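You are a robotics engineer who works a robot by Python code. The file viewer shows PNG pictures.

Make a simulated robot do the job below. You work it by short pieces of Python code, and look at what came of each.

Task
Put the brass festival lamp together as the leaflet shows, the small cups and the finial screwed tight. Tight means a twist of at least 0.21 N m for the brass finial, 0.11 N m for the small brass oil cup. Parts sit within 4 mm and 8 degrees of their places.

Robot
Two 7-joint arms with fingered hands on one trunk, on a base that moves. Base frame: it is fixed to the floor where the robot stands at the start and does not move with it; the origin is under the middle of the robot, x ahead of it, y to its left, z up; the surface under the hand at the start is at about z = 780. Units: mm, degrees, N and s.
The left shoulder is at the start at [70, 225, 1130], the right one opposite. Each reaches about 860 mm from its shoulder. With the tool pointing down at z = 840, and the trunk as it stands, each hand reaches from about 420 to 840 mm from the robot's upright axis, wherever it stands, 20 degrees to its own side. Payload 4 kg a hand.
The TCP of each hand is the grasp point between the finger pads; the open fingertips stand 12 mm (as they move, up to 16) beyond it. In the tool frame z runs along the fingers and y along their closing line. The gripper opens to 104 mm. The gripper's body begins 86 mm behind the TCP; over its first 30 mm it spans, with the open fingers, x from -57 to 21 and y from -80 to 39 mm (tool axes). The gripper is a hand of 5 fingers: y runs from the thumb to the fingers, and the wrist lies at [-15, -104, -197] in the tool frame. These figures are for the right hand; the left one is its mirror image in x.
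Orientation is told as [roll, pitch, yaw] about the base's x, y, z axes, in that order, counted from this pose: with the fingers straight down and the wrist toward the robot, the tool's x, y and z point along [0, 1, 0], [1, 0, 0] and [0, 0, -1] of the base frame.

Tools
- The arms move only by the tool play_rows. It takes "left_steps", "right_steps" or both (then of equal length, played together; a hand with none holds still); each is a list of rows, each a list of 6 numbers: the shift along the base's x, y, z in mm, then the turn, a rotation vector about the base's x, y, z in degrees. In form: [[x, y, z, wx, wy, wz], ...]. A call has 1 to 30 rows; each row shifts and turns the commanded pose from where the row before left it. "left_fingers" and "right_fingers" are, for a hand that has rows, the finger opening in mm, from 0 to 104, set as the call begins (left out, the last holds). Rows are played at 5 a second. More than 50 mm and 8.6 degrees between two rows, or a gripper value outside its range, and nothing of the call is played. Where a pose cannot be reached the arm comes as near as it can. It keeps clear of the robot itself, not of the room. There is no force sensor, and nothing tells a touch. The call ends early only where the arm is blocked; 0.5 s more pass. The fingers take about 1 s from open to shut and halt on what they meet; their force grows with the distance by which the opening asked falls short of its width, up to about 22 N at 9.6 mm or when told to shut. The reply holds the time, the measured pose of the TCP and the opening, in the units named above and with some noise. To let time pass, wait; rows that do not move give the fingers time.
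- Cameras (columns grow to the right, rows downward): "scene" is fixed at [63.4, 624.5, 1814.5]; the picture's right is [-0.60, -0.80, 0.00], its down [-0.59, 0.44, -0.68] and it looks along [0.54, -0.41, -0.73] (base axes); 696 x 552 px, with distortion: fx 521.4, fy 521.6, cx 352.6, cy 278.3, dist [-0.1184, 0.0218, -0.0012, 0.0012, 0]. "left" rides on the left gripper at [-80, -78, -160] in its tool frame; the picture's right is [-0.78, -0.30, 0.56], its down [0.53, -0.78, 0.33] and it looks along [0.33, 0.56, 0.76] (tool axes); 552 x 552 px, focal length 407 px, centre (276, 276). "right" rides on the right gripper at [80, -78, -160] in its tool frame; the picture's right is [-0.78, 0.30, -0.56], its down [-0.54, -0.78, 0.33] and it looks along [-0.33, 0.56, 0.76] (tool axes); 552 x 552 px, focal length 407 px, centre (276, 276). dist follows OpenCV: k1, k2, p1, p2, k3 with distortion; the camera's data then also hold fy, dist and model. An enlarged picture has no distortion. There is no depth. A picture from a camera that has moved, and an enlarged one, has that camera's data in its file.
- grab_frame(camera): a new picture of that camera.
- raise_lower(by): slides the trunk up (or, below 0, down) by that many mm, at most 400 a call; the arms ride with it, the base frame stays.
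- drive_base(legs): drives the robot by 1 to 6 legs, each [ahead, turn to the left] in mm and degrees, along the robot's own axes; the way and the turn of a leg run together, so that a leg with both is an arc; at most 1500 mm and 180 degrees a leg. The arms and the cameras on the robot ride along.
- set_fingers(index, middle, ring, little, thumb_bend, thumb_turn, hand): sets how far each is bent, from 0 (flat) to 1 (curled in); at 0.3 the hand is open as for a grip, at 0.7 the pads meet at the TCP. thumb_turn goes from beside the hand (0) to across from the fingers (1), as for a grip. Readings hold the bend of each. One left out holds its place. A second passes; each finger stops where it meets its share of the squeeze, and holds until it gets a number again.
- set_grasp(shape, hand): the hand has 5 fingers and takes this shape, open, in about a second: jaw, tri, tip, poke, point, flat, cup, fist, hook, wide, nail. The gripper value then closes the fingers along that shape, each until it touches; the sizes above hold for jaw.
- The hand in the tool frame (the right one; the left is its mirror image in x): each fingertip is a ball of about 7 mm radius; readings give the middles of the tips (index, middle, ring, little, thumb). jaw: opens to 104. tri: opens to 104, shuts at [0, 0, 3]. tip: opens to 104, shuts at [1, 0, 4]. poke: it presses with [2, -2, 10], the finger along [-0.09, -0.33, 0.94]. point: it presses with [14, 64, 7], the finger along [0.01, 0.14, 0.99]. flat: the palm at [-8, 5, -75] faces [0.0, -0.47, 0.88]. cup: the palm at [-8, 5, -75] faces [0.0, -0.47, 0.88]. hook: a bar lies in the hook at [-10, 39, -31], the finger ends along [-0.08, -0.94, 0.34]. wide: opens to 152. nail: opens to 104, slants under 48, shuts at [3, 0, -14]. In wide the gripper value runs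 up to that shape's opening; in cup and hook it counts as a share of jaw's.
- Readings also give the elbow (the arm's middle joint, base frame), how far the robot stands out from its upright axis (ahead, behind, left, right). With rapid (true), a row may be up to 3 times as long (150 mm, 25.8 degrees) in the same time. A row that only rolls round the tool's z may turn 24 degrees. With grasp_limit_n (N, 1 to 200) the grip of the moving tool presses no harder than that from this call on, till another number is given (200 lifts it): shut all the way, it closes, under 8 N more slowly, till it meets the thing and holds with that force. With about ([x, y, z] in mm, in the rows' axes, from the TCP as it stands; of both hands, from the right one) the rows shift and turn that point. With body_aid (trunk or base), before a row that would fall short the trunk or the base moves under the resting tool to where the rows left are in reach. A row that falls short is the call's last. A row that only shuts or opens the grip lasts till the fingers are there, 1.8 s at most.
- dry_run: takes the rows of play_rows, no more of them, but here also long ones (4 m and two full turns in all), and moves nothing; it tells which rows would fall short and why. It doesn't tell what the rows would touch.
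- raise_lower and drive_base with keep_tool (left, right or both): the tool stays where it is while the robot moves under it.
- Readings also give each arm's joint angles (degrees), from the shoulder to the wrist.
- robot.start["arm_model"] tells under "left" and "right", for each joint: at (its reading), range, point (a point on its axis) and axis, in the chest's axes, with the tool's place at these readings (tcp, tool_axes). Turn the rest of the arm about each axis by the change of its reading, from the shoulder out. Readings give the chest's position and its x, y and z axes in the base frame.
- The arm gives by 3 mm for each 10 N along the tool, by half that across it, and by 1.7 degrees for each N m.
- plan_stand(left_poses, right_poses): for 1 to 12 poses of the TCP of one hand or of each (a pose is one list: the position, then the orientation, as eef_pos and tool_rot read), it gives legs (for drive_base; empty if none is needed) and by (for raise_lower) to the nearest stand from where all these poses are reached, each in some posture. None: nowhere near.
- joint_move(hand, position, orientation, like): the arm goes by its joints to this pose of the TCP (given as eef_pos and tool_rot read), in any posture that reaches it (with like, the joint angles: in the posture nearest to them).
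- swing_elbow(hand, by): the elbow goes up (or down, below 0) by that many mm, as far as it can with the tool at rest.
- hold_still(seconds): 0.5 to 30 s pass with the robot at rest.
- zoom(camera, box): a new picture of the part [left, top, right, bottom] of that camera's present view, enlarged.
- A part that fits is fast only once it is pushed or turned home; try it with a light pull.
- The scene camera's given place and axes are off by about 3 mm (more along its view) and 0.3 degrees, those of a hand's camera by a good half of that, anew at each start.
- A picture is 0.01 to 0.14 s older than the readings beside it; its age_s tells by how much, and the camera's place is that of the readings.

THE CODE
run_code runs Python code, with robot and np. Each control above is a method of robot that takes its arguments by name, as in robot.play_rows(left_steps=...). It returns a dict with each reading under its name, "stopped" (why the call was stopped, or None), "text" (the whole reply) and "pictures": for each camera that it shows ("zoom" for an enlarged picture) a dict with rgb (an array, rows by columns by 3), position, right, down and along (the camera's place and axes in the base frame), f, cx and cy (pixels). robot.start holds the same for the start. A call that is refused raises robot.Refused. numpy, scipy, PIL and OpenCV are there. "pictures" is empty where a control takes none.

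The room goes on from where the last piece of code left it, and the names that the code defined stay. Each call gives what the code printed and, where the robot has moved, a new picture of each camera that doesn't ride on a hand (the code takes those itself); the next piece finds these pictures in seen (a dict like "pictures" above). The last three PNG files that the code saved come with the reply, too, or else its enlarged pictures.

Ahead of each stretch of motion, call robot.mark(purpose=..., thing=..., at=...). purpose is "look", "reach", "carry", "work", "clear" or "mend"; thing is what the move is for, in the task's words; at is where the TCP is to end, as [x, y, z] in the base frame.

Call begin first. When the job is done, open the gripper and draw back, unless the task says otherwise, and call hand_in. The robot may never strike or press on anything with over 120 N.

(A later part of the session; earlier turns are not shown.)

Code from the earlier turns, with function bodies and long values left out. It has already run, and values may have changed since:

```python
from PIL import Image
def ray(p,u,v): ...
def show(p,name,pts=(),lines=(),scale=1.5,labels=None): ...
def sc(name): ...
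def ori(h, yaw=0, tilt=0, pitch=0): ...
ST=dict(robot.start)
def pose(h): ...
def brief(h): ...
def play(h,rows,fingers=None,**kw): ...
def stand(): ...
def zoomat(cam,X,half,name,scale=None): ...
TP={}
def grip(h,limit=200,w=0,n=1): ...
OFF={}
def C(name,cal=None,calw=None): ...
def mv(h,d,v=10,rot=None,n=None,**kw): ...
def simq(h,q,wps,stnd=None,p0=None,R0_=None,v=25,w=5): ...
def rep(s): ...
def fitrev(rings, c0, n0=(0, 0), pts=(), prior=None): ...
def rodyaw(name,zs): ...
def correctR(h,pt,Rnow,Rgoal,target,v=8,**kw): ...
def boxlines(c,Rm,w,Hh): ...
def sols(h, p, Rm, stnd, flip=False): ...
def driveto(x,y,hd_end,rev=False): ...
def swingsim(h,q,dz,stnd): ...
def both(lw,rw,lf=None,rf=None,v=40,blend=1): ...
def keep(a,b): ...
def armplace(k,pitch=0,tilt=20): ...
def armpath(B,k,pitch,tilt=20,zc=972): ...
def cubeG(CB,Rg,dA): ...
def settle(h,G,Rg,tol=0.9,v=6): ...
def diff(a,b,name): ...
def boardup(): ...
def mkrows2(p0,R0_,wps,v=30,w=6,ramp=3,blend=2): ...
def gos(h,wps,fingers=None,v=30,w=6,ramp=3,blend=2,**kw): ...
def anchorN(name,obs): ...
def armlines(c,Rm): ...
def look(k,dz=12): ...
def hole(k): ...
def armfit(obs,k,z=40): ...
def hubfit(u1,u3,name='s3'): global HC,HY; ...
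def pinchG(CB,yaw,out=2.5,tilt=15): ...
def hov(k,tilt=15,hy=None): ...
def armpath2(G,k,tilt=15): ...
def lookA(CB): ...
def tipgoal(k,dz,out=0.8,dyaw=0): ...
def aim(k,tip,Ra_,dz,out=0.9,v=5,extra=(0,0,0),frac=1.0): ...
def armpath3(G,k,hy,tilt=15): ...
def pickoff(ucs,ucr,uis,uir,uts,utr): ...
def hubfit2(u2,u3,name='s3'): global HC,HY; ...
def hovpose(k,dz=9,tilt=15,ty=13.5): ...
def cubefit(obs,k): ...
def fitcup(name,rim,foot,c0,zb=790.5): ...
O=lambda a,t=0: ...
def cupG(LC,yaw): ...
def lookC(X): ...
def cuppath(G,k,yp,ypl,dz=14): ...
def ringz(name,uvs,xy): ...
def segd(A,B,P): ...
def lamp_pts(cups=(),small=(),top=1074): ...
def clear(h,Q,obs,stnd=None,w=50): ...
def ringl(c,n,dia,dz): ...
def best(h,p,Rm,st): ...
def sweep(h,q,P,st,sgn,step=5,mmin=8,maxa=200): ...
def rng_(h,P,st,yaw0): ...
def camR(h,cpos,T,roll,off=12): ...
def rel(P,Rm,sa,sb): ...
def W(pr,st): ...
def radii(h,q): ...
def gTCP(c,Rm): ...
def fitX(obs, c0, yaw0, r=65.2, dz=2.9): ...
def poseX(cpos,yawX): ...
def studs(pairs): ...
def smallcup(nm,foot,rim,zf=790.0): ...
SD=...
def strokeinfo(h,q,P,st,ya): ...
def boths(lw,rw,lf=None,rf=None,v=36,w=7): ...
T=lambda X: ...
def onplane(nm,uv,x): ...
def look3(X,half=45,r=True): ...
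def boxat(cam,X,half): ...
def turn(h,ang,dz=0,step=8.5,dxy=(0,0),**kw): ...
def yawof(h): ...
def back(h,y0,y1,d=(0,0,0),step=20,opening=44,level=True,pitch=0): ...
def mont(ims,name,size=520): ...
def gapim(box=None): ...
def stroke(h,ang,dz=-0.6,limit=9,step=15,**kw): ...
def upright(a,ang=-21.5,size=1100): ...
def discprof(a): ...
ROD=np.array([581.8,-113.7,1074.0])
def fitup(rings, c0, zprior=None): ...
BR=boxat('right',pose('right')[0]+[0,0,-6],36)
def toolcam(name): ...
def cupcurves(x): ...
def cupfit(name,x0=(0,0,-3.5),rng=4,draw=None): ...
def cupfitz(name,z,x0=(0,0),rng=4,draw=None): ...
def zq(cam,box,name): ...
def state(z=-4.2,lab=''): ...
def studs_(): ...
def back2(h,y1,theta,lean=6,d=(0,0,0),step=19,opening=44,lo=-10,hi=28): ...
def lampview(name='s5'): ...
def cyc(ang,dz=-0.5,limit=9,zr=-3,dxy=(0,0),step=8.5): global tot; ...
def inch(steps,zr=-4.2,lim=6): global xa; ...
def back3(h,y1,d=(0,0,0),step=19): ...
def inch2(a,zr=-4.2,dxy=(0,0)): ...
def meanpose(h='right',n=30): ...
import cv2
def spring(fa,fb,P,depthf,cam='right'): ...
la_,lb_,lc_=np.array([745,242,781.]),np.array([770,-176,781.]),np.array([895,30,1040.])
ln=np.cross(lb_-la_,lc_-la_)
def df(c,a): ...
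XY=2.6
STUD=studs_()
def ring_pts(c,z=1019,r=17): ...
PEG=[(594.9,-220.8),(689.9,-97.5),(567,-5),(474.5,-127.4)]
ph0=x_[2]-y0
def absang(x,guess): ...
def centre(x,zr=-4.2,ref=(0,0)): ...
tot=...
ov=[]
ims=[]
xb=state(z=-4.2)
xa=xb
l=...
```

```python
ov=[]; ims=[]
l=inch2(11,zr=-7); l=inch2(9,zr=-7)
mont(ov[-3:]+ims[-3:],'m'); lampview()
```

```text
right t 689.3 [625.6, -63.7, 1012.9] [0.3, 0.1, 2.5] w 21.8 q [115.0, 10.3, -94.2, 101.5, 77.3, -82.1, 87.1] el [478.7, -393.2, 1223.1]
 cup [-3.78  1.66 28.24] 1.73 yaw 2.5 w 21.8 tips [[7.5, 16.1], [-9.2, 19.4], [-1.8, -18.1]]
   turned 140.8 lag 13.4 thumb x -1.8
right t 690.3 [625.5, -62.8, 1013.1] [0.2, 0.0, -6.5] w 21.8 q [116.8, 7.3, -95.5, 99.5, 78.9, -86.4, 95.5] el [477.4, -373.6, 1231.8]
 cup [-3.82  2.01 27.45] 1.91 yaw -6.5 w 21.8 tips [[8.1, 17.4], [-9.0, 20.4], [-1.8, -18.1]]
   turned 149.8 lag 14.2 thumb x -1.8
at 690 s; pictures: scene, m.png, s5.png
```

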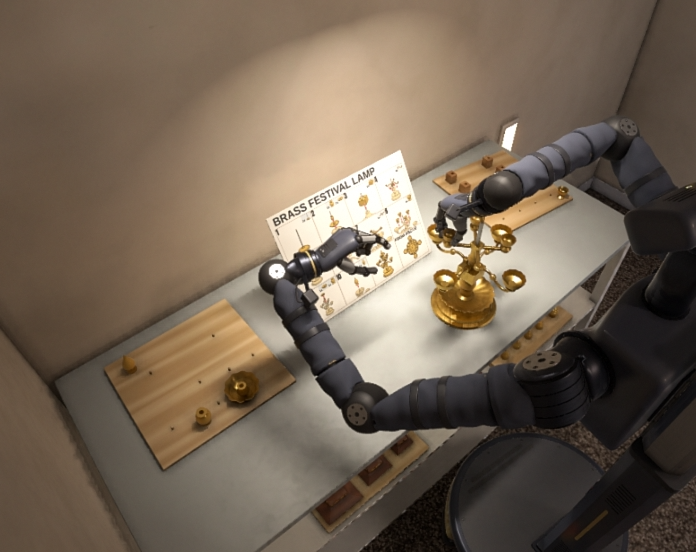

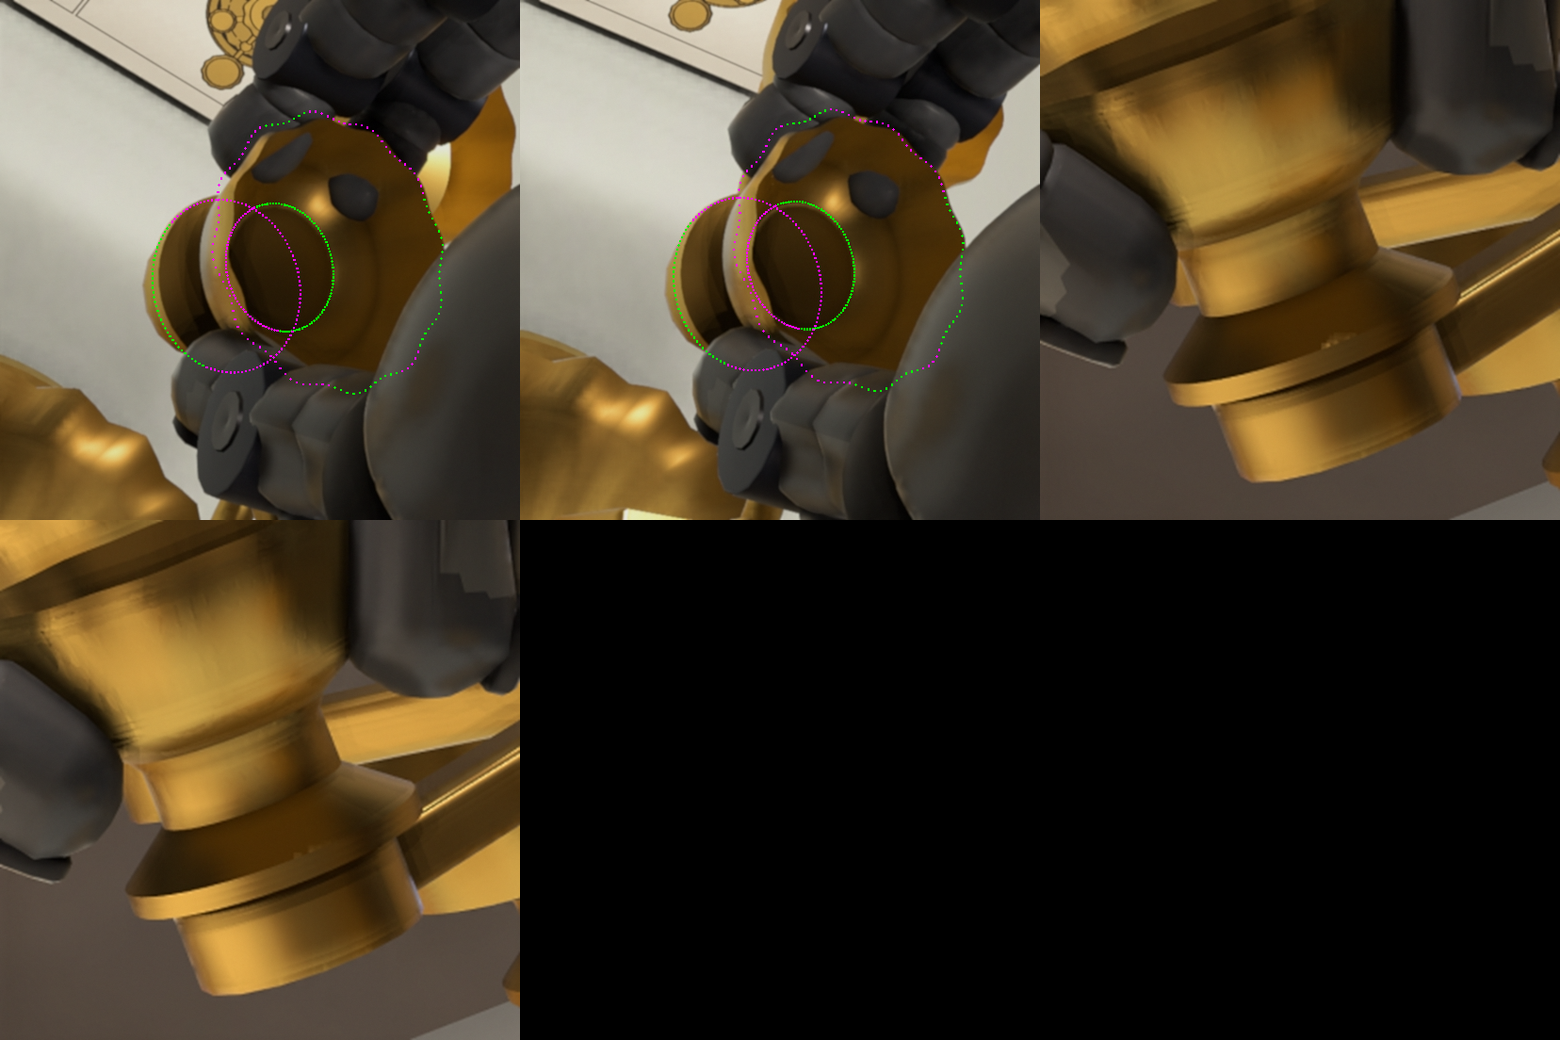

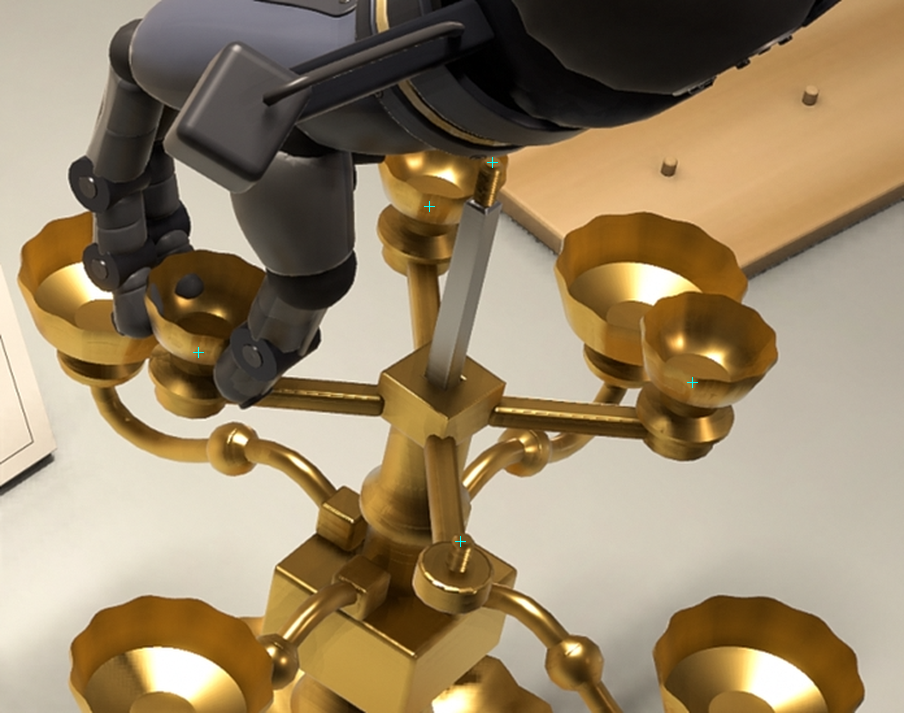

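```python
ov=[]; ims=[]
l=inch2(9,zr=-7)
if l<19 and l>10: l=inch2(7,zr=-7)
mont(ov[-3:]+ims[-3:],'m'); lampview()
```

```text
right t 691.2 [626.4, -61.1, 1012.6] [0.3, 0.2, -15.6] w 22.2 q [117.3, 4.2, -96.0, 96.4, 80.7, -91.1, 102.6] el [479.3, -354.0, 1237.6]
 cup [-2.01  5.82 28.48] 1.72 yaw -15.6 w 22.2 tips [[8.0, 14.9], [-9.0, 20.4], [2.6, -15.9]]
   turned 158.9 lag 13.1 thumb x 2.6
right t 692.0 [626.8, -59.9, 1012.4] [0.3, 0.0, -22.2] w 22.0 q [117.6, 2.0, -96.4, 94.0, 82.0, -94.6, 108.0] el [477.1, -345.3, 1238.1]
 cup [ 3.13 -1.62 23.67] 1.43 yaw -22.2 w 22.0 tips [[9.6, 14.2], [-8.9, 21.3], [2.6, -15.9]]
   turned 165.5 lag 17.9 thumb x 2.6
at 692 s; pictures: scene, m.png, s5.png
```

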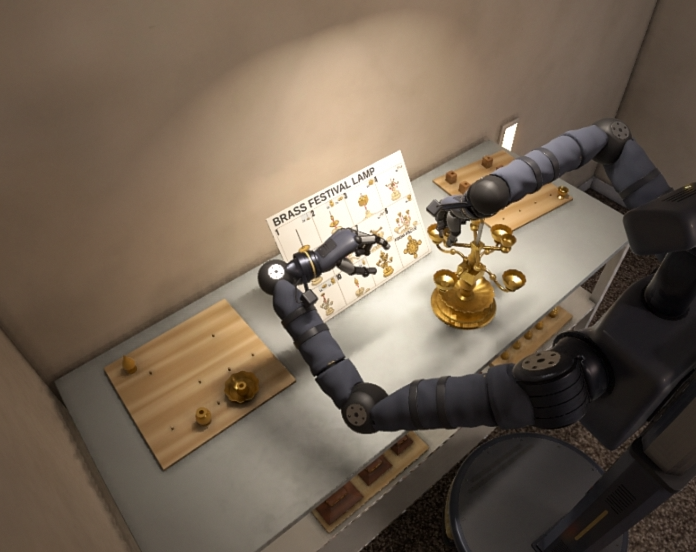

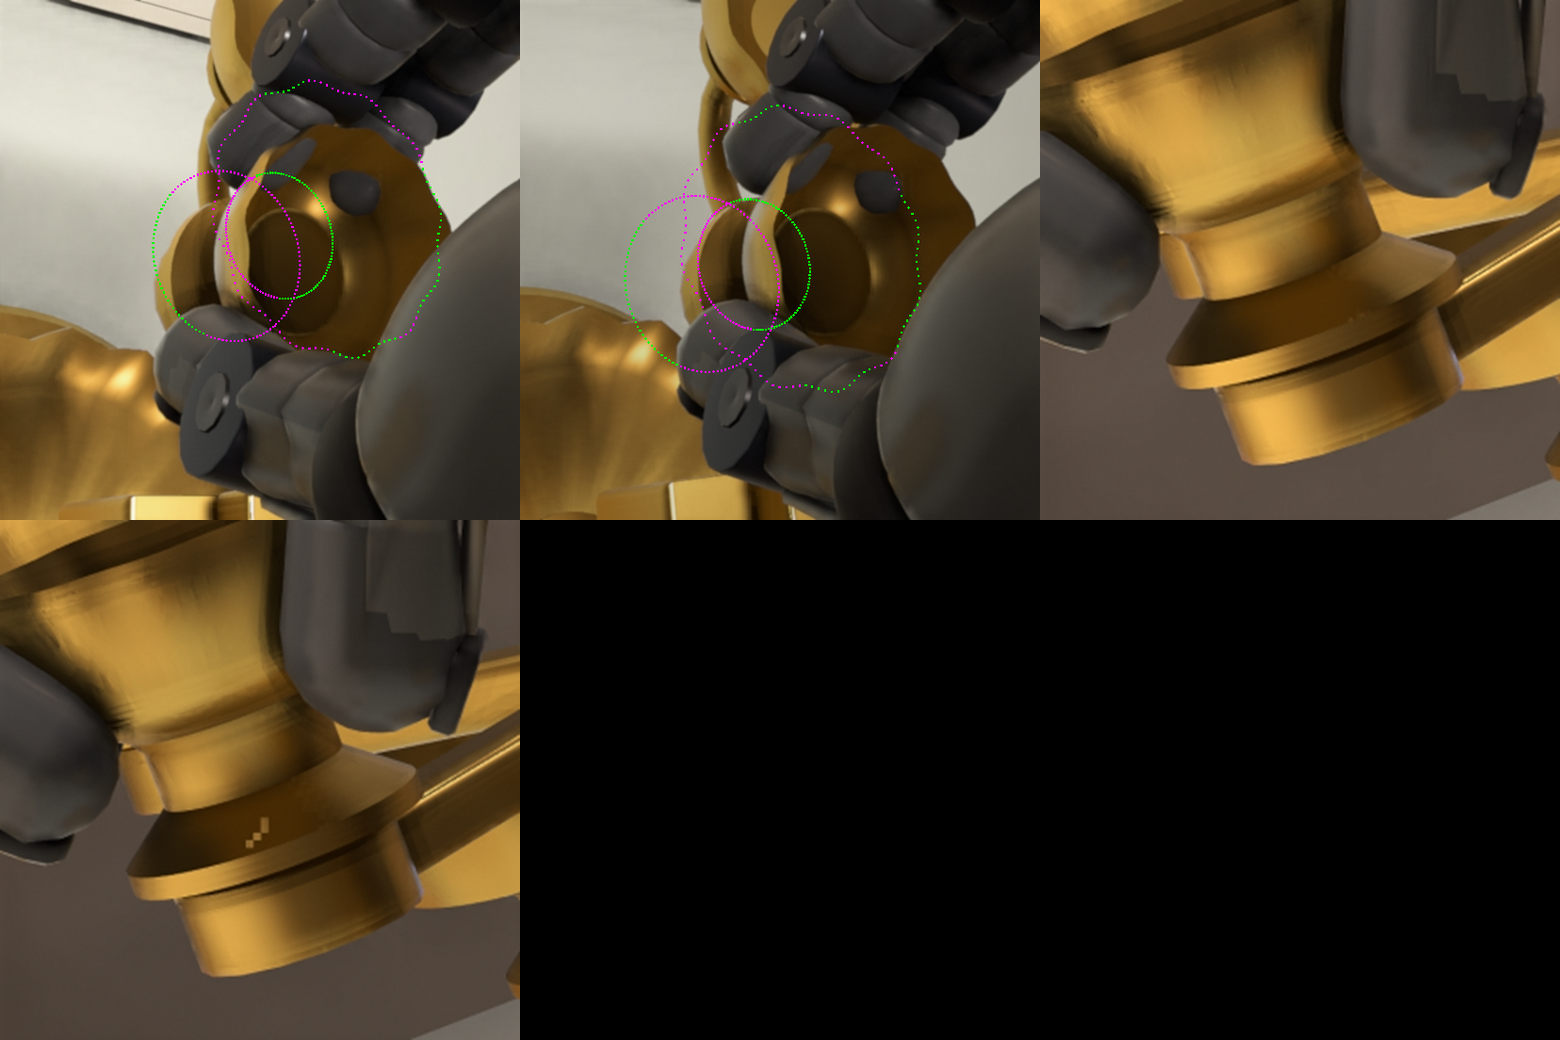

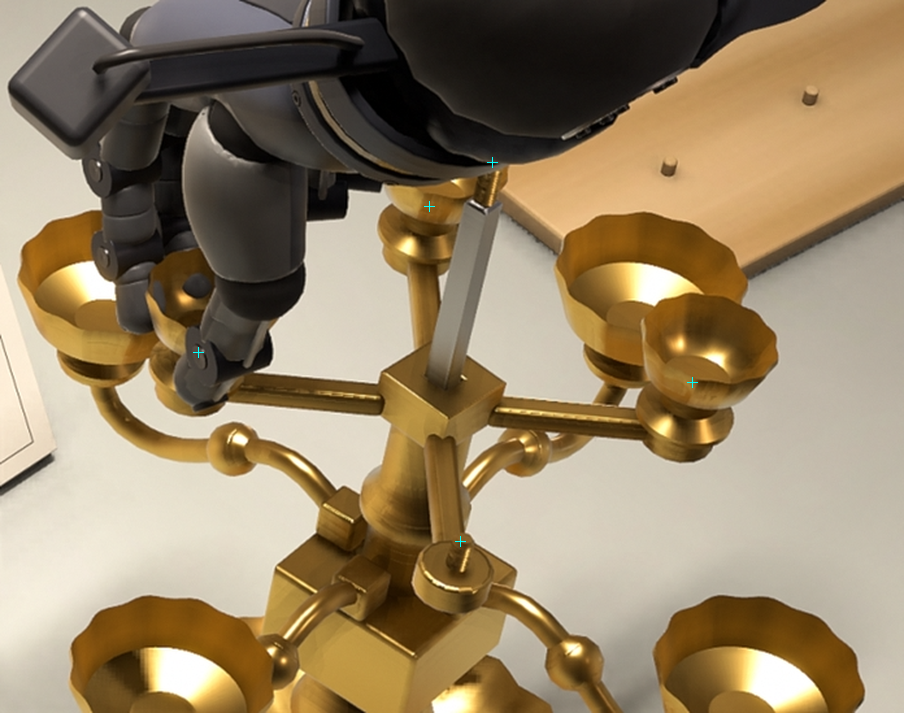

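```python
HM=np.array([(310,440),(400,320),(560,280),(700,320),(828,440),(828,828),(660,828),(590,680),(430,720),(310,640)],np.float32)/1.5
def dfg(c,a):
    if cv2.pointPolygonTest(HM.reshape(-1,1,2),(float(a[0]),float(a[1])),False)>=0: return None
    o,d=ray(c,a[0],a[1]); pz=lambda z:o+d*(z-o[2])/d[2]
    if d[2]>-0.05: return None
    for z in (1060,1030,1015,995):
        p=pz(z); r=np.hypot(*(p[:2]-ROD[:2]))
        if z>1020:
            if r<9: return None
        else:
            v=p[:2]-ROD[:2]; an=np.radians(45+XY); u=abs(v@[np.cos(an),np.sin(an)]); w_=abs(v@[-np.sin(an),np.cos(an)])
            if r<20 or (r<90 and min(u,w_)<(22 if r>45 else 9)): return None
    for cc in PEG:
        if np.hypot(*(pz(962)[:2]-cc))<31: return pz(962)
    if np.hypot(*(pz(915)[:2]-ROD[:2]))<30: return pz(915)
    if np.hypot(*(pz(830)[:2]-ROD[:2]))<72: return pz(830)
    if np.hypot(*(pz(795)[:2]-ROD[:2]))<90: return pz(795)
    p=o+d*((la_-o)@ln)/(d@ln)
    if p[2]>781 and -180<p[1]<245 and (p-o)@d>0: return p
    p=pz(785)
    if 650<p[0]<1000 and p[1]<-300: return p
    if p[0]<400: return pz(0)
def release(op=50):
    fa=robot.grab_frame(camera='right')['pictures']['right']; Pa=pose('right'); ya_=yawof('right')
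    play('right',[[0]*6],fingers=op); brief('right'); print('yaw spring',round(yawof('right')-ya_,2))
    fb=robot.grab_frame(camera='right')['pictures']['right']; Image.fromarray(np.hstack([fa['rgb'],fb['rgb']])).save('fa.png')
    return spring(fa,fb,Pa[0],dfg)
robot.mark(purpose='clear',thing='small brass oil cup',at=[float(x) for x in pose('right')[0]])
release(54); ov=[]; x_=state(z=-4.2); print(absang(x_,1085)); mont(ov+[gapim()],'m'); lampview()
```

```text
right t 693.7 [624.1, -63.6, 1012.5] [0.2, 0.1, -22.7] w 53.9 q [117.6, 2.1, -96.4, 94.4, 82.3, -95.0, 108.4] el [479.3, -344.9, 1237.4]
yaw spring -0.5
265 shift [-2.99 -2.93  0.83] turn [-0.05  0.09 -0.51] sd [0.07 0.06 0.1  0.02 0.03 0.01] res 0.137
 cup [-0.46  3.07  9.46] 3.74 yaw -22.7 w 53.9 tips [[9.3, 33.9], [-9.1, 33.9], [-0.2, -35.0]]
1079.22
at 694 s; pictures: scene, fa.png, m.png, s5.png
```

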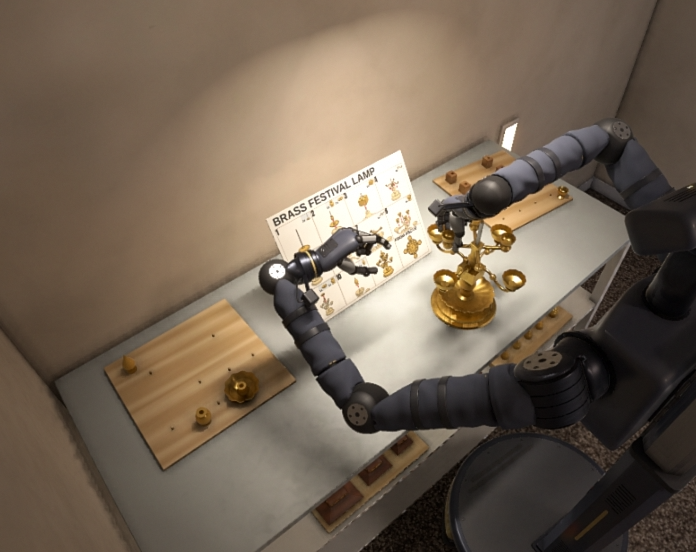

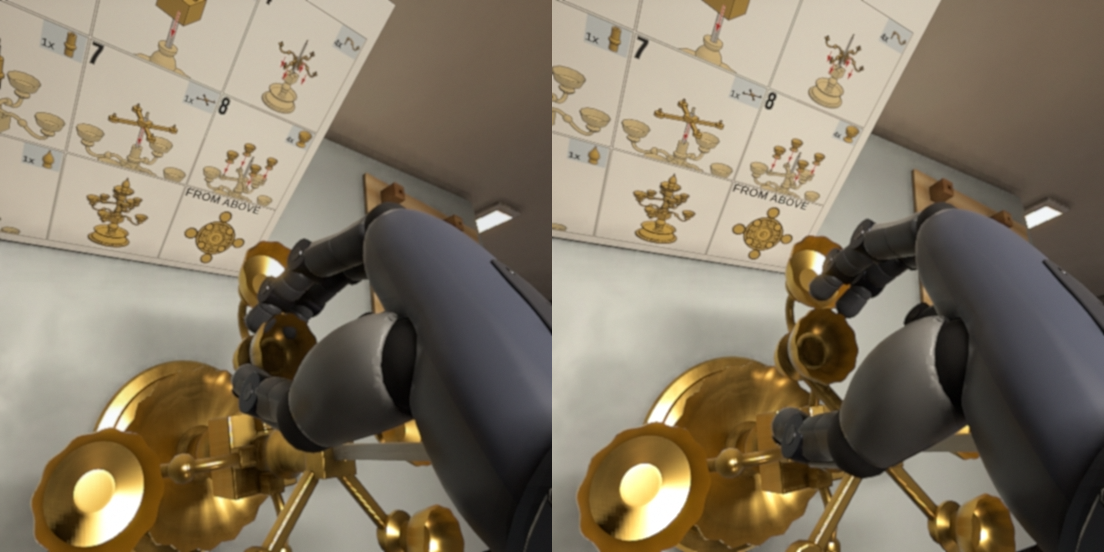

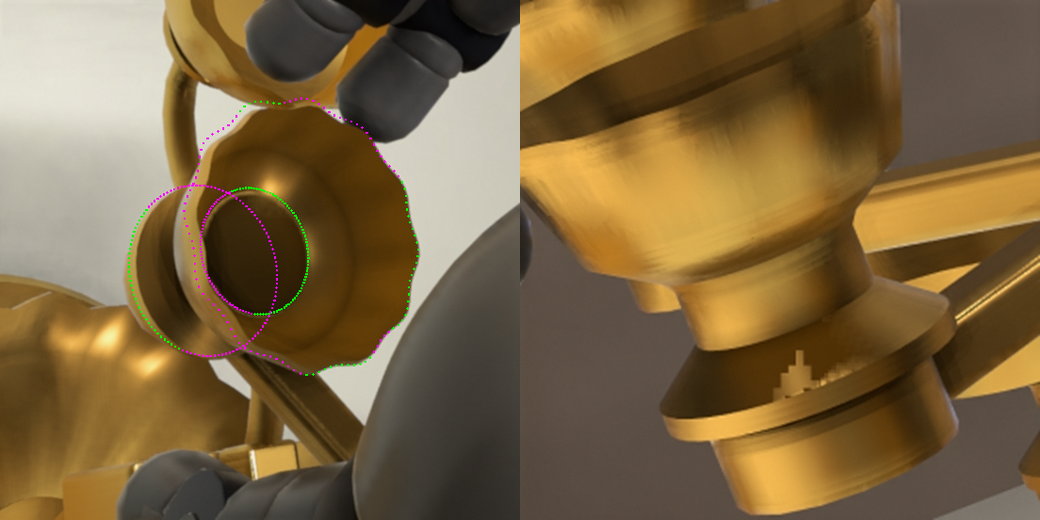

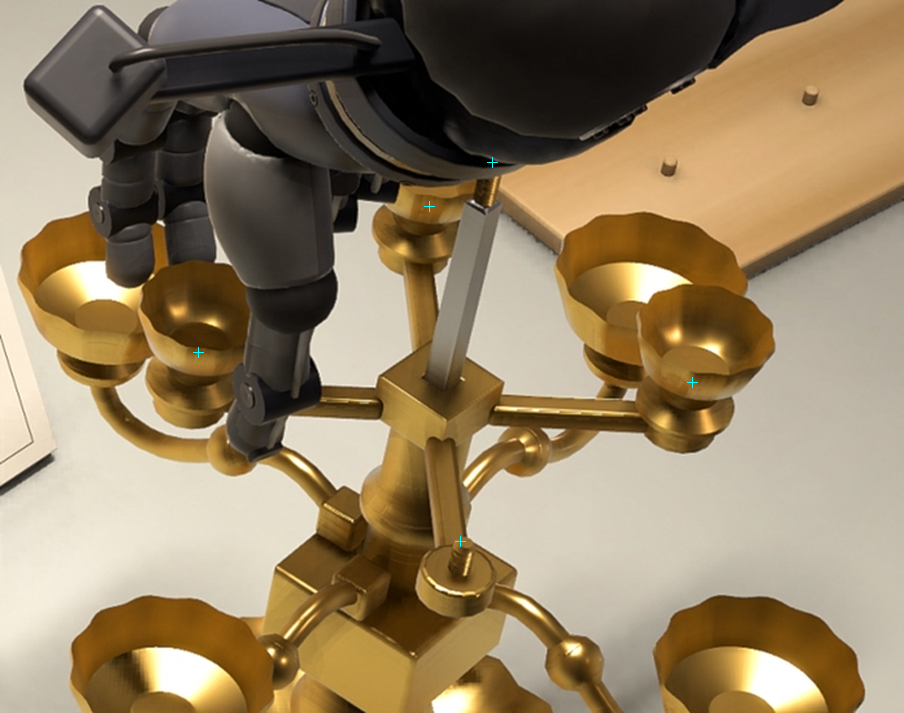

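```python
Pn,Rn=pose('right'); G=SD+np.array([0,0,-4]); S=STUD[1]
w=[(Pn+[1.5,-0.5,36],O(-22)),([715,-130,1062],O(-20)),([735,-430,1000],O(-10,-3)),(G+[0,30,95],O(-5,-4)),(G+[0,0,32],O(-5,-4))]
s=simq('right',ST['right_joint angles'],w); print(rep(s))
obs=lamp_pts(cups=(0,1,2,3),small=ring_pts(STUD[2])+ring_pts(STUD[3])+ring_pts(STUD[0]))
print(clear('right',s['Q'][3:],obs,w=50))
E=S+np.array([2,-2,27])
for mid in ([(np.array([560,-430,1010.]),O(45,-4)),(np.array([475,-215,1062.]),O(100,-4)),(np.array([485,-110,1062.]),O(135,-4))],[(np.array([700,-400,1040.]),O(45,-4)),(np.array([640,-200,1125.]),O(100,-4)),(np.array([560,-70,1120.]),O(140,-4))]):
    w2=[(G,O(-5,-4)),(G+[0,0,50],O(-5,-4))]+mid+[(E+[-3,-3,20],O(155,-4)),(E,O(160,-4))]
    s2=simq('right',s['q'],w2); print(rep(s2)); print(clear('right',s2['Q'],obs,w=30))
    s3=simq('right',s2['q'],[(E-[0,0,14],O(160,-4))]); a=strokeinfo('right',s3['q'],E-[0,0,14],stand(),160); print(a[:4]); print(np.round(a[4][::6]))
```

```text
q [  96.   70. -107.   74.   87.  -44.    7.] margins [50. 25. 40. 49. 77. 19. 64.] err 0 minJ6 44 el_end [ 294. -643. 1094.] ymax -345 zmin 1094
{'thumb': (20, 0), 'thumbb': (46, 0), 'index': (47, 0), 'mid': (50, 0), 'palm2': (55, 0)}
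q [102.   8. -82.  78. 138. -97. -87.] margins [54. 31. 39. 23. 24. 18. 85.] err 0 minJ6 40 el_end [ 503. -379. 1159.] ymax -379 zmin 1088
{'thumb': (6, 40), 'thumbb': (6, 40), 'palm1': (38, 40), 'mid': (47, 30), 'palm2': (55, 40)}
(175, -45, array([ 341., -474., 1150.]), array([ 507., -244., 1373.]))
[[ 101.    3.  -82.   74.  136. -106.  -99.]
 [ 102.   13.  -84.   85.  136.  -86.  -75.]
 [ 107.   22.  -89.   99.  130.  -66.  -47.]
 [ 119.   26.  -99.  110.  117.  -48.   -9.]
 [ 136.   20. -112.  118.  101.  -40.   39.]
 [ 147.   10. -116.  119.   96.  -47.   78.]
 [ 152.   -2. -117.  113.  107.  -60.  102.]
 [ 153.  -12. -119.  102.  122.  -74.  118.]]
q [100.   8. -79.  78. 135. -99. -85.] margins [58. 31. 39. 55. 25. 16. 87.] err 0 minJ6 40 el_end [ 506. -378. 1147.] ymax -378 zmin 1088
{'thumb': (6, 40), 'thumbb': (6, 40), 'index': (32, 32), 'mid': (36, 32), 'palm1': (38, 40)}
(170, -65, array([ 385., -477., 1139.]), array([ 509., -246., 1346.]))
[[  99.    5.  -79.   75.  134. -104.  -93.]
 [ 100.   15.  -81.   87.  132.  -85.  -68.]
 [ 105.   23.  -86.  101.  125.  -65.  -39.]
 [ 116.   26.  -95.  112.  110.  -50.    1.]
 [ 130.   21. -105.  119.   93.  -49.   48.]
 [ 138.   12. -108.  119.   91.  -60.   84.]
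 [ 143.    1. -110.  112.  101.  -73.  108.]
 [ 144.   -8. -112.  100.  115.  -85.  125.]]
at 694 s; pictures: none, as the robot has not moved
```

```python
TL=-5
w=[(Pn+[1.5,-0.5,36],O(-22)),([715,-130,1062],O(-20)),([735,-430,1000],O(-10,-3)),(G+[0,30,95],O(-5,TL)),(G+[0,0,32],O(-5,TL))]
robot.mark(purpose='reach',thing='small brass oil cup',at=[float(x) for x in G])
r=gos('right',w,fingers=52,v=32)
def state(z=-4.2,lab='',x0=(0,0),box=None):
    zq('right',box or BR,'Rq'); P_,R_=pose('right'); TP['Rq']=(P_,ori('right',yawof('right')) if TL else R_)
    x,q_,I=cupfitz('Rq',z,x0=x0); ov.append(I); ft=np.array(ST['right_fingertips'])[[0,1,4]]
    print(lab,'cup',x,q_,'yaw',yawof('right'),'w',ST['right_width'],'tips',ft[:,:2].tolist()); return x
zoomat('right',SD,70,'Rb',1.5); Pn,Rn=pose('right'); ov=[]
x=state(z=Pn[2]-SD[2]+1.5,box=boxat('right',SD,36)); mont(ov,'ov')
print('cup world',Pn+ori('right',yawof('right'))@np.array([x[0],x[1],Pn[2]-SD[2]+1.5]))
lampview()
```

```text
right t 699.5 [702.1, -676.4, 844.6] [-5.0, 0.1, -5.3] w 52.2 q [95.5, 70.2, -105.7, 74.7, 84.5, -44.2, 8.5] el [294.0, -644.7, 1094.1]
 cup [ 3.67  0.03 22.32] 2.86 yaw -5.3 w 52.2 tips [[9.0, 33.5], [-9.2, 32.6], [0.1, -33.6]]
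cup world [ 702.47 -672.75  816.  ]
at 699 s; pictures: scene, Rb.png, ov.png, s5.png
```

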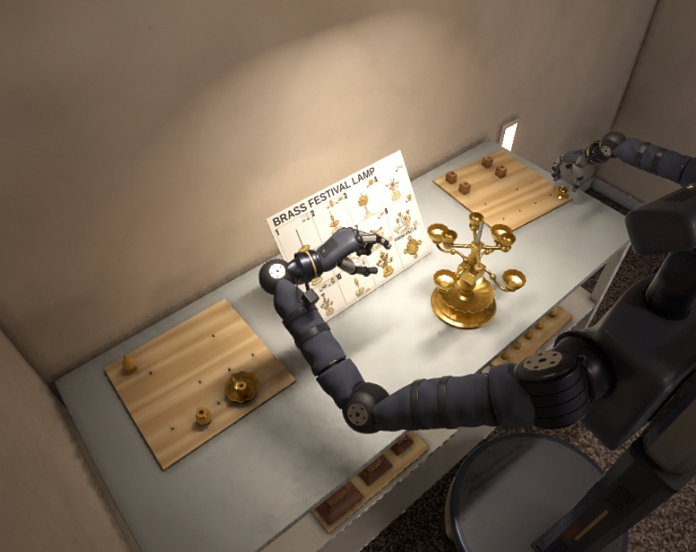

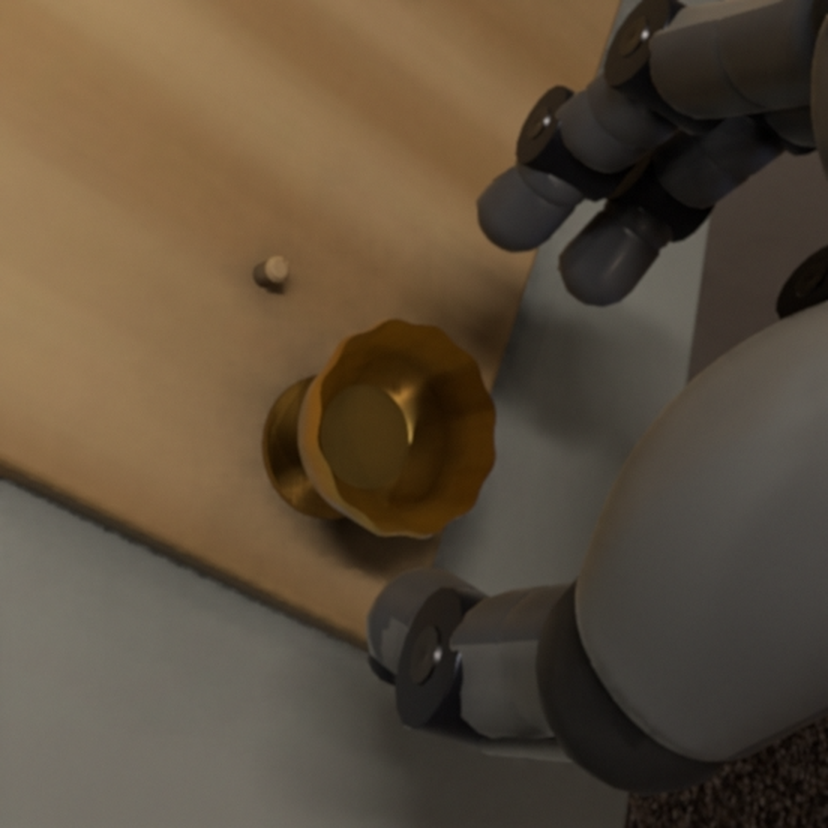

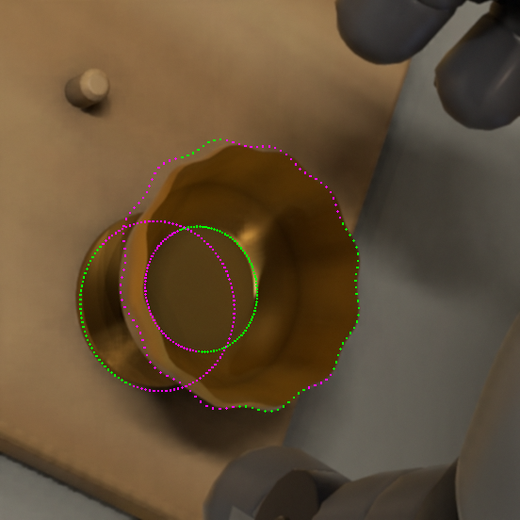

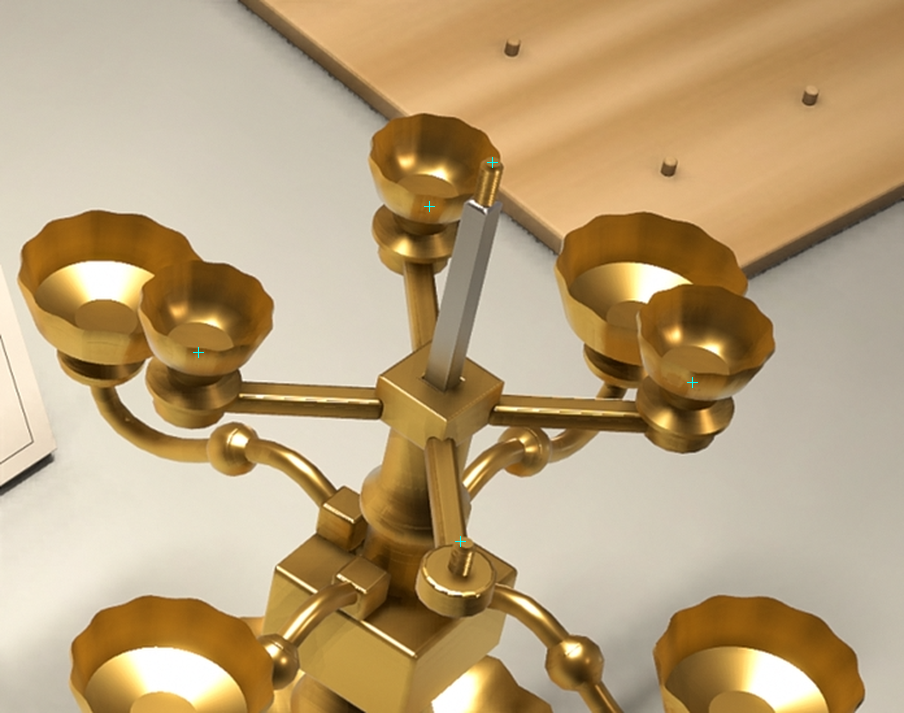

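```python
mv('right',[0.5,3.0,-31.5],v=10); ov=[]; x_=state(z=-3,lab='open')
if np.hypot(*x_[:2])<2.3: grip('right',9); state(z=-3,lab='grip')
mont(ov,'ov')
```

```text
right t 700.8 [704.1, -672.4, 812.4] [-5.0, 0.1, -5.3] w 52.2 q [93.7, 69.1, -109.0, 74.3, 84.0, -39.4, 10.6] el [302.5, -640.4, 1088.6]
open cup [-2.58 -0.48 16.69] 2.55 yaw -5.3 w 52.2 tips [[9.0, 33.5], [-9.2, 32.6], [0.1, -33.6]]
at 701 s; pictures: scene, ov.png
```

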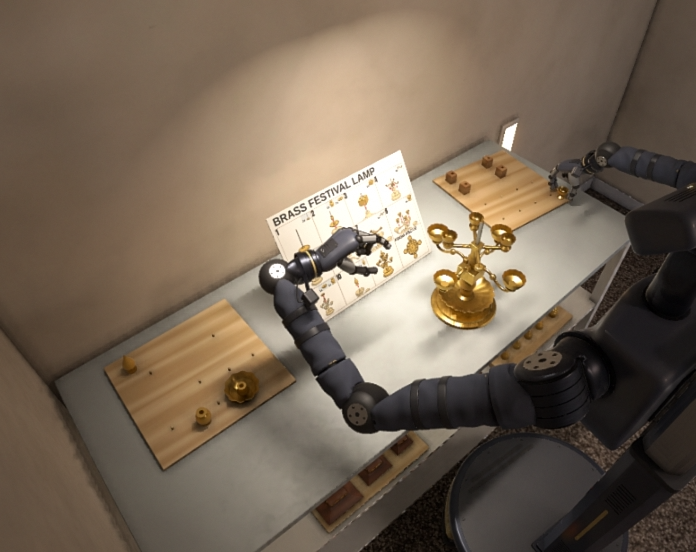

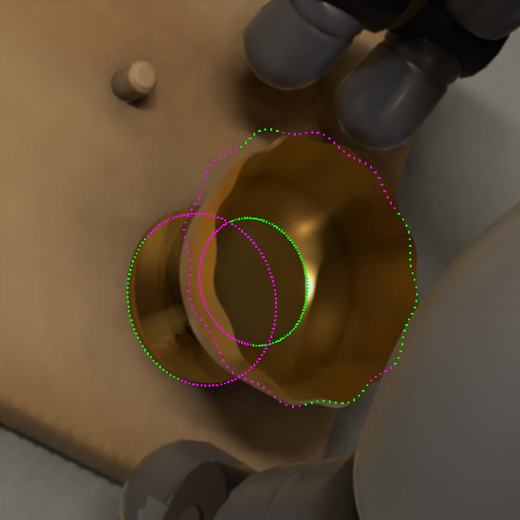

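```python
mv('right',[-0.6,-2.0,0.3],v=4); ov=[]; grip('right',9); state(z=-3,lab='grip'); mont(ov,'ov')
zoomat('scene',SD,45,'s5',1.3)
```

```text
right t 701.4 [704.3, -673.4, 814.0] [-5.0, 0.1, -5.3] w 52.2 q [93.7, 69.0, -108.9, 73.9, 84.4, -39.5, 10.0] el [302.5, -640.4, 1088.6]
right t 703.3 [704.4, -673.4, 813.6] [-5.0, 0.1, -5.3] w 26.2 q [93.6, 69.0, -108.9, 73.9, 84.4, -39.4, 10.0] el [302.5, -640.4, 1088.6]
[[7.9, 18.1, 3.9], [-9.1, 19.2, 3.7], [-25.4, -6.8, -59.2], [-35.8, -7.8, -65.1], [0.4, -21.4, 2.0]] [0.62, 0.61, 0.98, 0.99, 0.59, 1.0]
grip cup [-1.01  0.98 24.59] 2.01 yaw -5.3 w 26.2 tips [[7.9, 18.1], [-9.1, 19.2], [0.4, -21.4]]
at 703 s; pictures: scene, ov.png, s5.png
```

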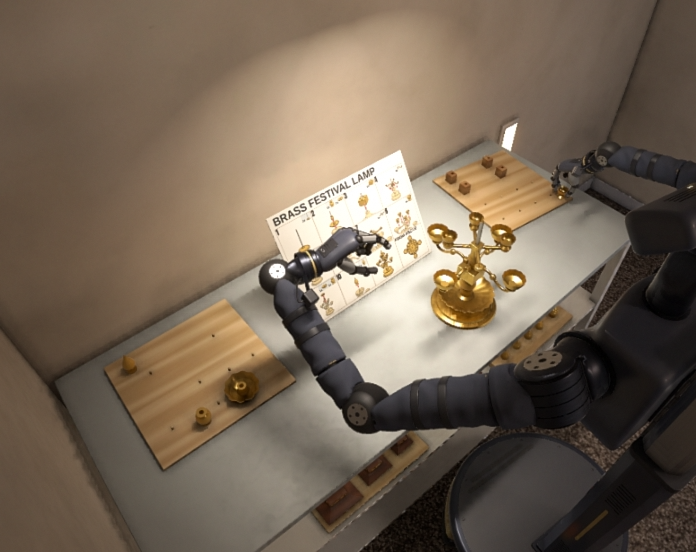

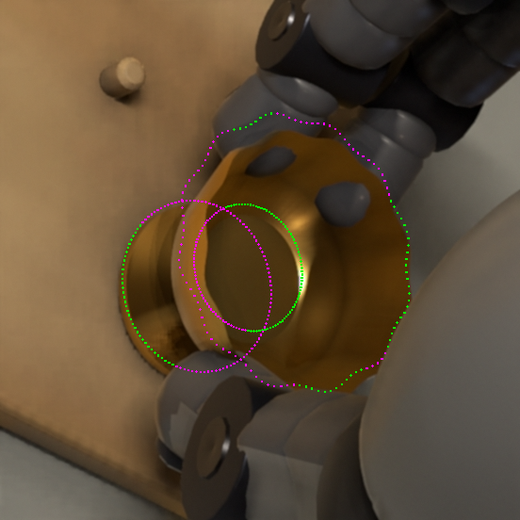

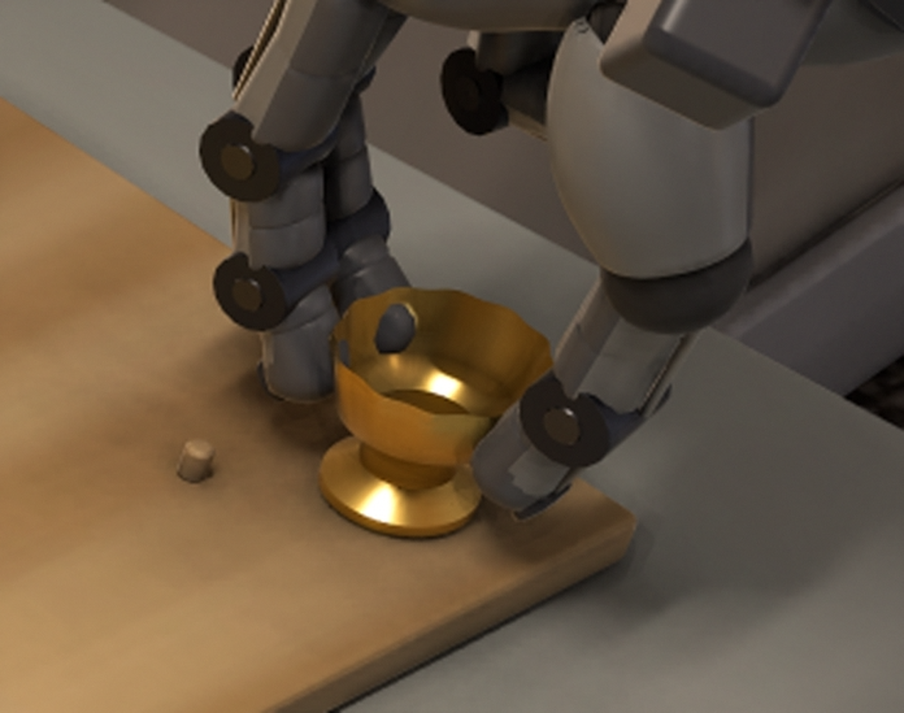

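```python
def toolcam(name):
    OFF.pop(name,None); c=dict(C(name)); P,Rm=TP[name]
    if TL: Rm=ori('right',TPy[name])
    c['position']=Rm.T@(c['position']-P)
    for k in('right','down','along'): c[k]=Rm.T@c[k]
    return c
TPy={}
def state(z=-4.2,lab='',x0=(0,0),box=None):
    zq('right',box or BR,'Rq'); TPy['Rq']=yawof('right')
    x,q_,I=cupfitz('Rq',z,x0=x0); ov.append(I); ft=np.array(ST['right_fingertips'])[[0,1,4]]
    print(lab,'cup',x,q_,'yaw',yawof('right'),'w',ST['right_width'],'tips',ft[:,:2].tolist()); return x
ov=[]; state(z=-3); mont(ov,'ov')
```

```text
 cup [-2.97 -0.43 21.96] 1.97 yaw -5.3 w 26.2 tips [[7.9, 18.1], [-9.1, 19.2], [0.4, -21.4]]
at 703 s; pictures: ov.png
```

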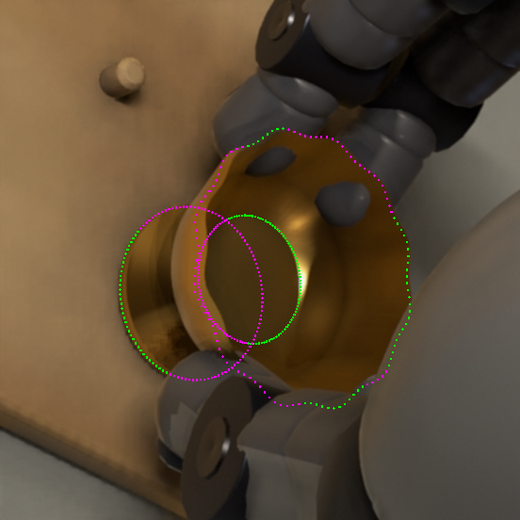

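```python
S=STUD[1]; E=S+np.array([2,-1,27]); Pn,Rn=pose('right')
w2=[(Pn+[0,0,50],O(-5,TL)),(np.array([700,-420,1040.]),O(45,TL)),(np.array([640,-210,1128.]),O(100,TL)),(np.array([555,-65,1122.]),O(145,TL)),(E+[-2,2,25],O(163,TL)),(E,O(167,TL))]
s2=simq('right',ST['right_joint angles'],w2); print(rep(s2)); print(clear('right',s2['Q'],obs,w=30))
robot.mark(purpose='carry',thing='small brass oil cup',at=[float(x) for x in S+[0,0,13]])
r=gos('right',w2,v=28,w=7,ramp=4)
look3(S+[0,0,12],38,r=False)
ov=[]; state(z=-3); mont(ov,'ov',600)
```

```text
q [ 100.    6.  -79.   76.  135. -103.  -91.] margins [58. 29. 38. 56. 24. 12. 81.] err 0 minJ6 39 el_end [ 507. -367. 1147.] ymax -367 zmin 1094
{'thumbb': (10, 39), 'thumb': (11, 39), 'index': (35, 30), 'palm1': (37, 39), 'mid': (37, 30)}
right t 711.3 [535.2, -70.6, 1028.2] [-5.2, 0.1, 167.3] w 23.0 q [99.7, 5.8, -78.0, 76.3, 135.0, -102.9, -91.0] el [507.6, -367.4, 1143.0]
 cup [-2.79 -0.98 21.75] 2.31 yaw 167.3 w 23.0 tips [[9.9, 16.8], [-9.2, 18.8], [0.8, -21.9]]
at 711 s; pictures: scene, s5.png, Lb.png, ov.png
```

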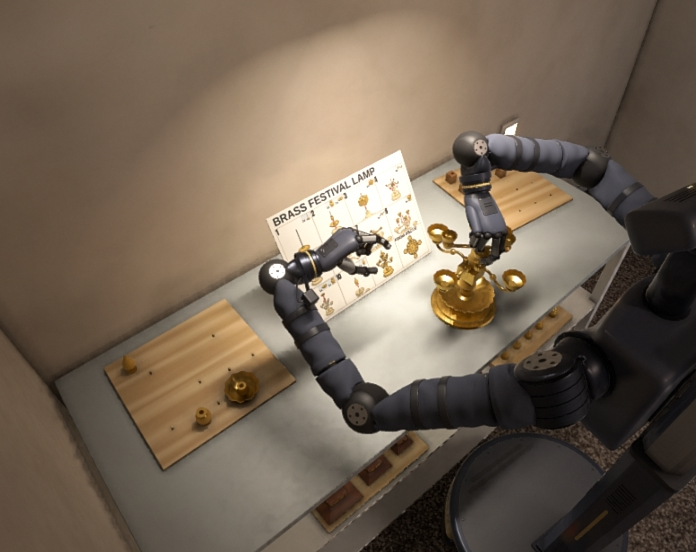

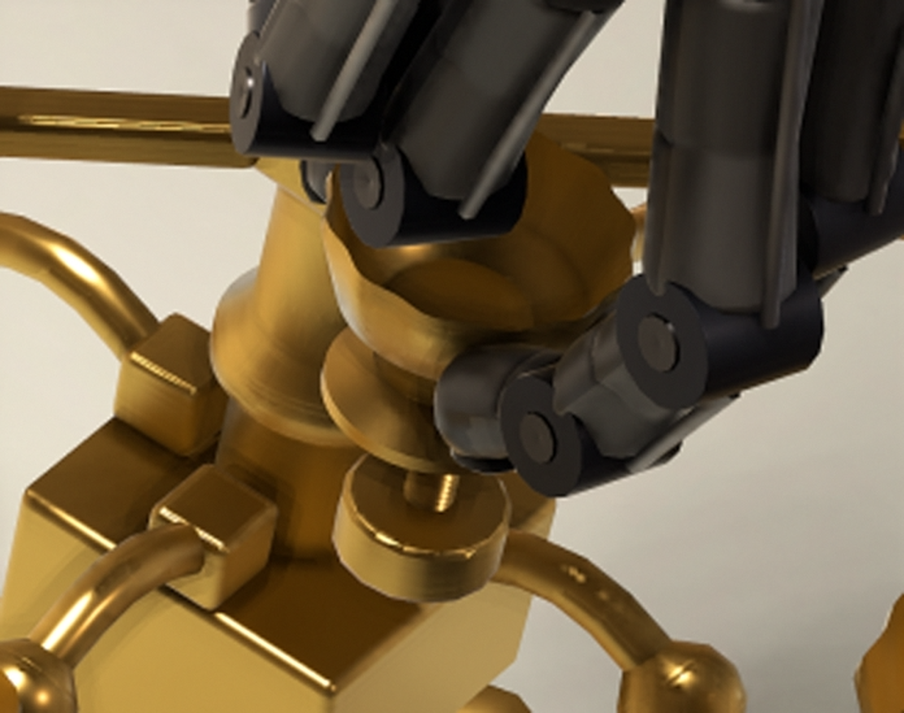

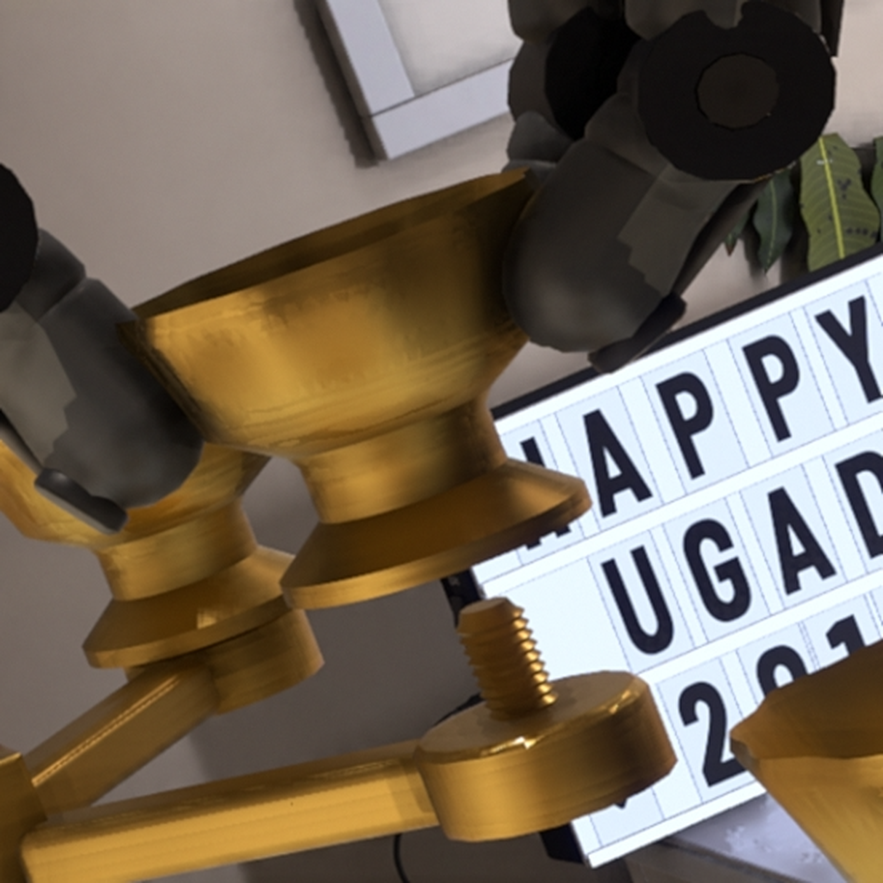

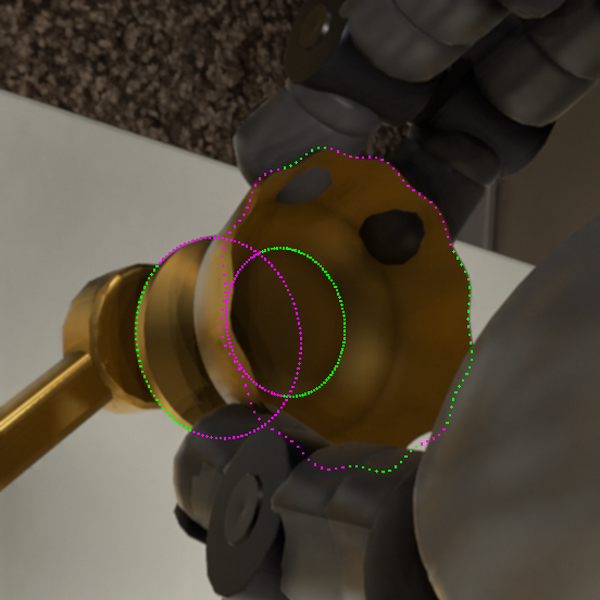

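```python
anchorN('s5',[((427,499),S-[0,0,9.7])]); anchorN('Lb',[((489,606),S)])
top,nn=fitrev([('s5',[(321,375),(329,347),(349,328)],25.6,-27.0),('s5',[(324,402),(345,434),(380,459),(420,472),(455,474)],25.6,-28.7),
 ('Lb',[(281,583),(583,483)],25.6,-27.0),('Lb',[(289,605),(310,609),(380,597),(450,574),(530,541),(590,505)],25.6,-28.7),
 ('Lb',[(131,311),(200,302),(300,273),(400,235),(480,199),(200,277),(300,238),(400,201),(480,176),(527,169)],36.6,0),('s5',[(326,205),(350,262),(400,300),(470,327),(540,332),(600,307),(632,262),(628,215),(590,162),(540,133)],36.6,0)],S+[0,0,36])
print('foot',top-28.7*nn, 'minus stud',top-28.7*nn-S)
for n_ in('s5','Lb'): show(C(n_),n_+'o',pts=[S],scale=sc(n_),lines=[ringl(top,nn,25.6,-28.7),ringl(top,nn,25.6,-27),ringl(top,nn,36.6,0),ringl(S,np.array([0,0,1.]),19.4,-9.7),ringl(S,np.array([0,0,1.]),19.4,-17.7)])
```

```text
s5 off [ 1.  -0.2  0.7] spread 0.0
Lb off [-0.7 -0.8  4.5] spread 0.0
top [ 535.8   -69.8  1036.05] axis [-0.01 -0.04  1.  ] lean 2.6 res [-0.   0.1  0.1  0.3  0.2  0.   0.   0.1 -0.3 -0.2  0.   0.4  0.2  0.3  0.4  0.   0.3  0.1 -0.4 -0.5 -0.3  0.   0.1  0.   0.1  0.2  0.6  0.2  0.2 -0.1 -0.4
  0.2  0.7  0.7  0.2  0.2]
foot [ 536.03  -68.53 1007.38] minus stud [2.74 0.87 5.68]
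at 711 s; pictures: s5o.png, Lbo.png
```

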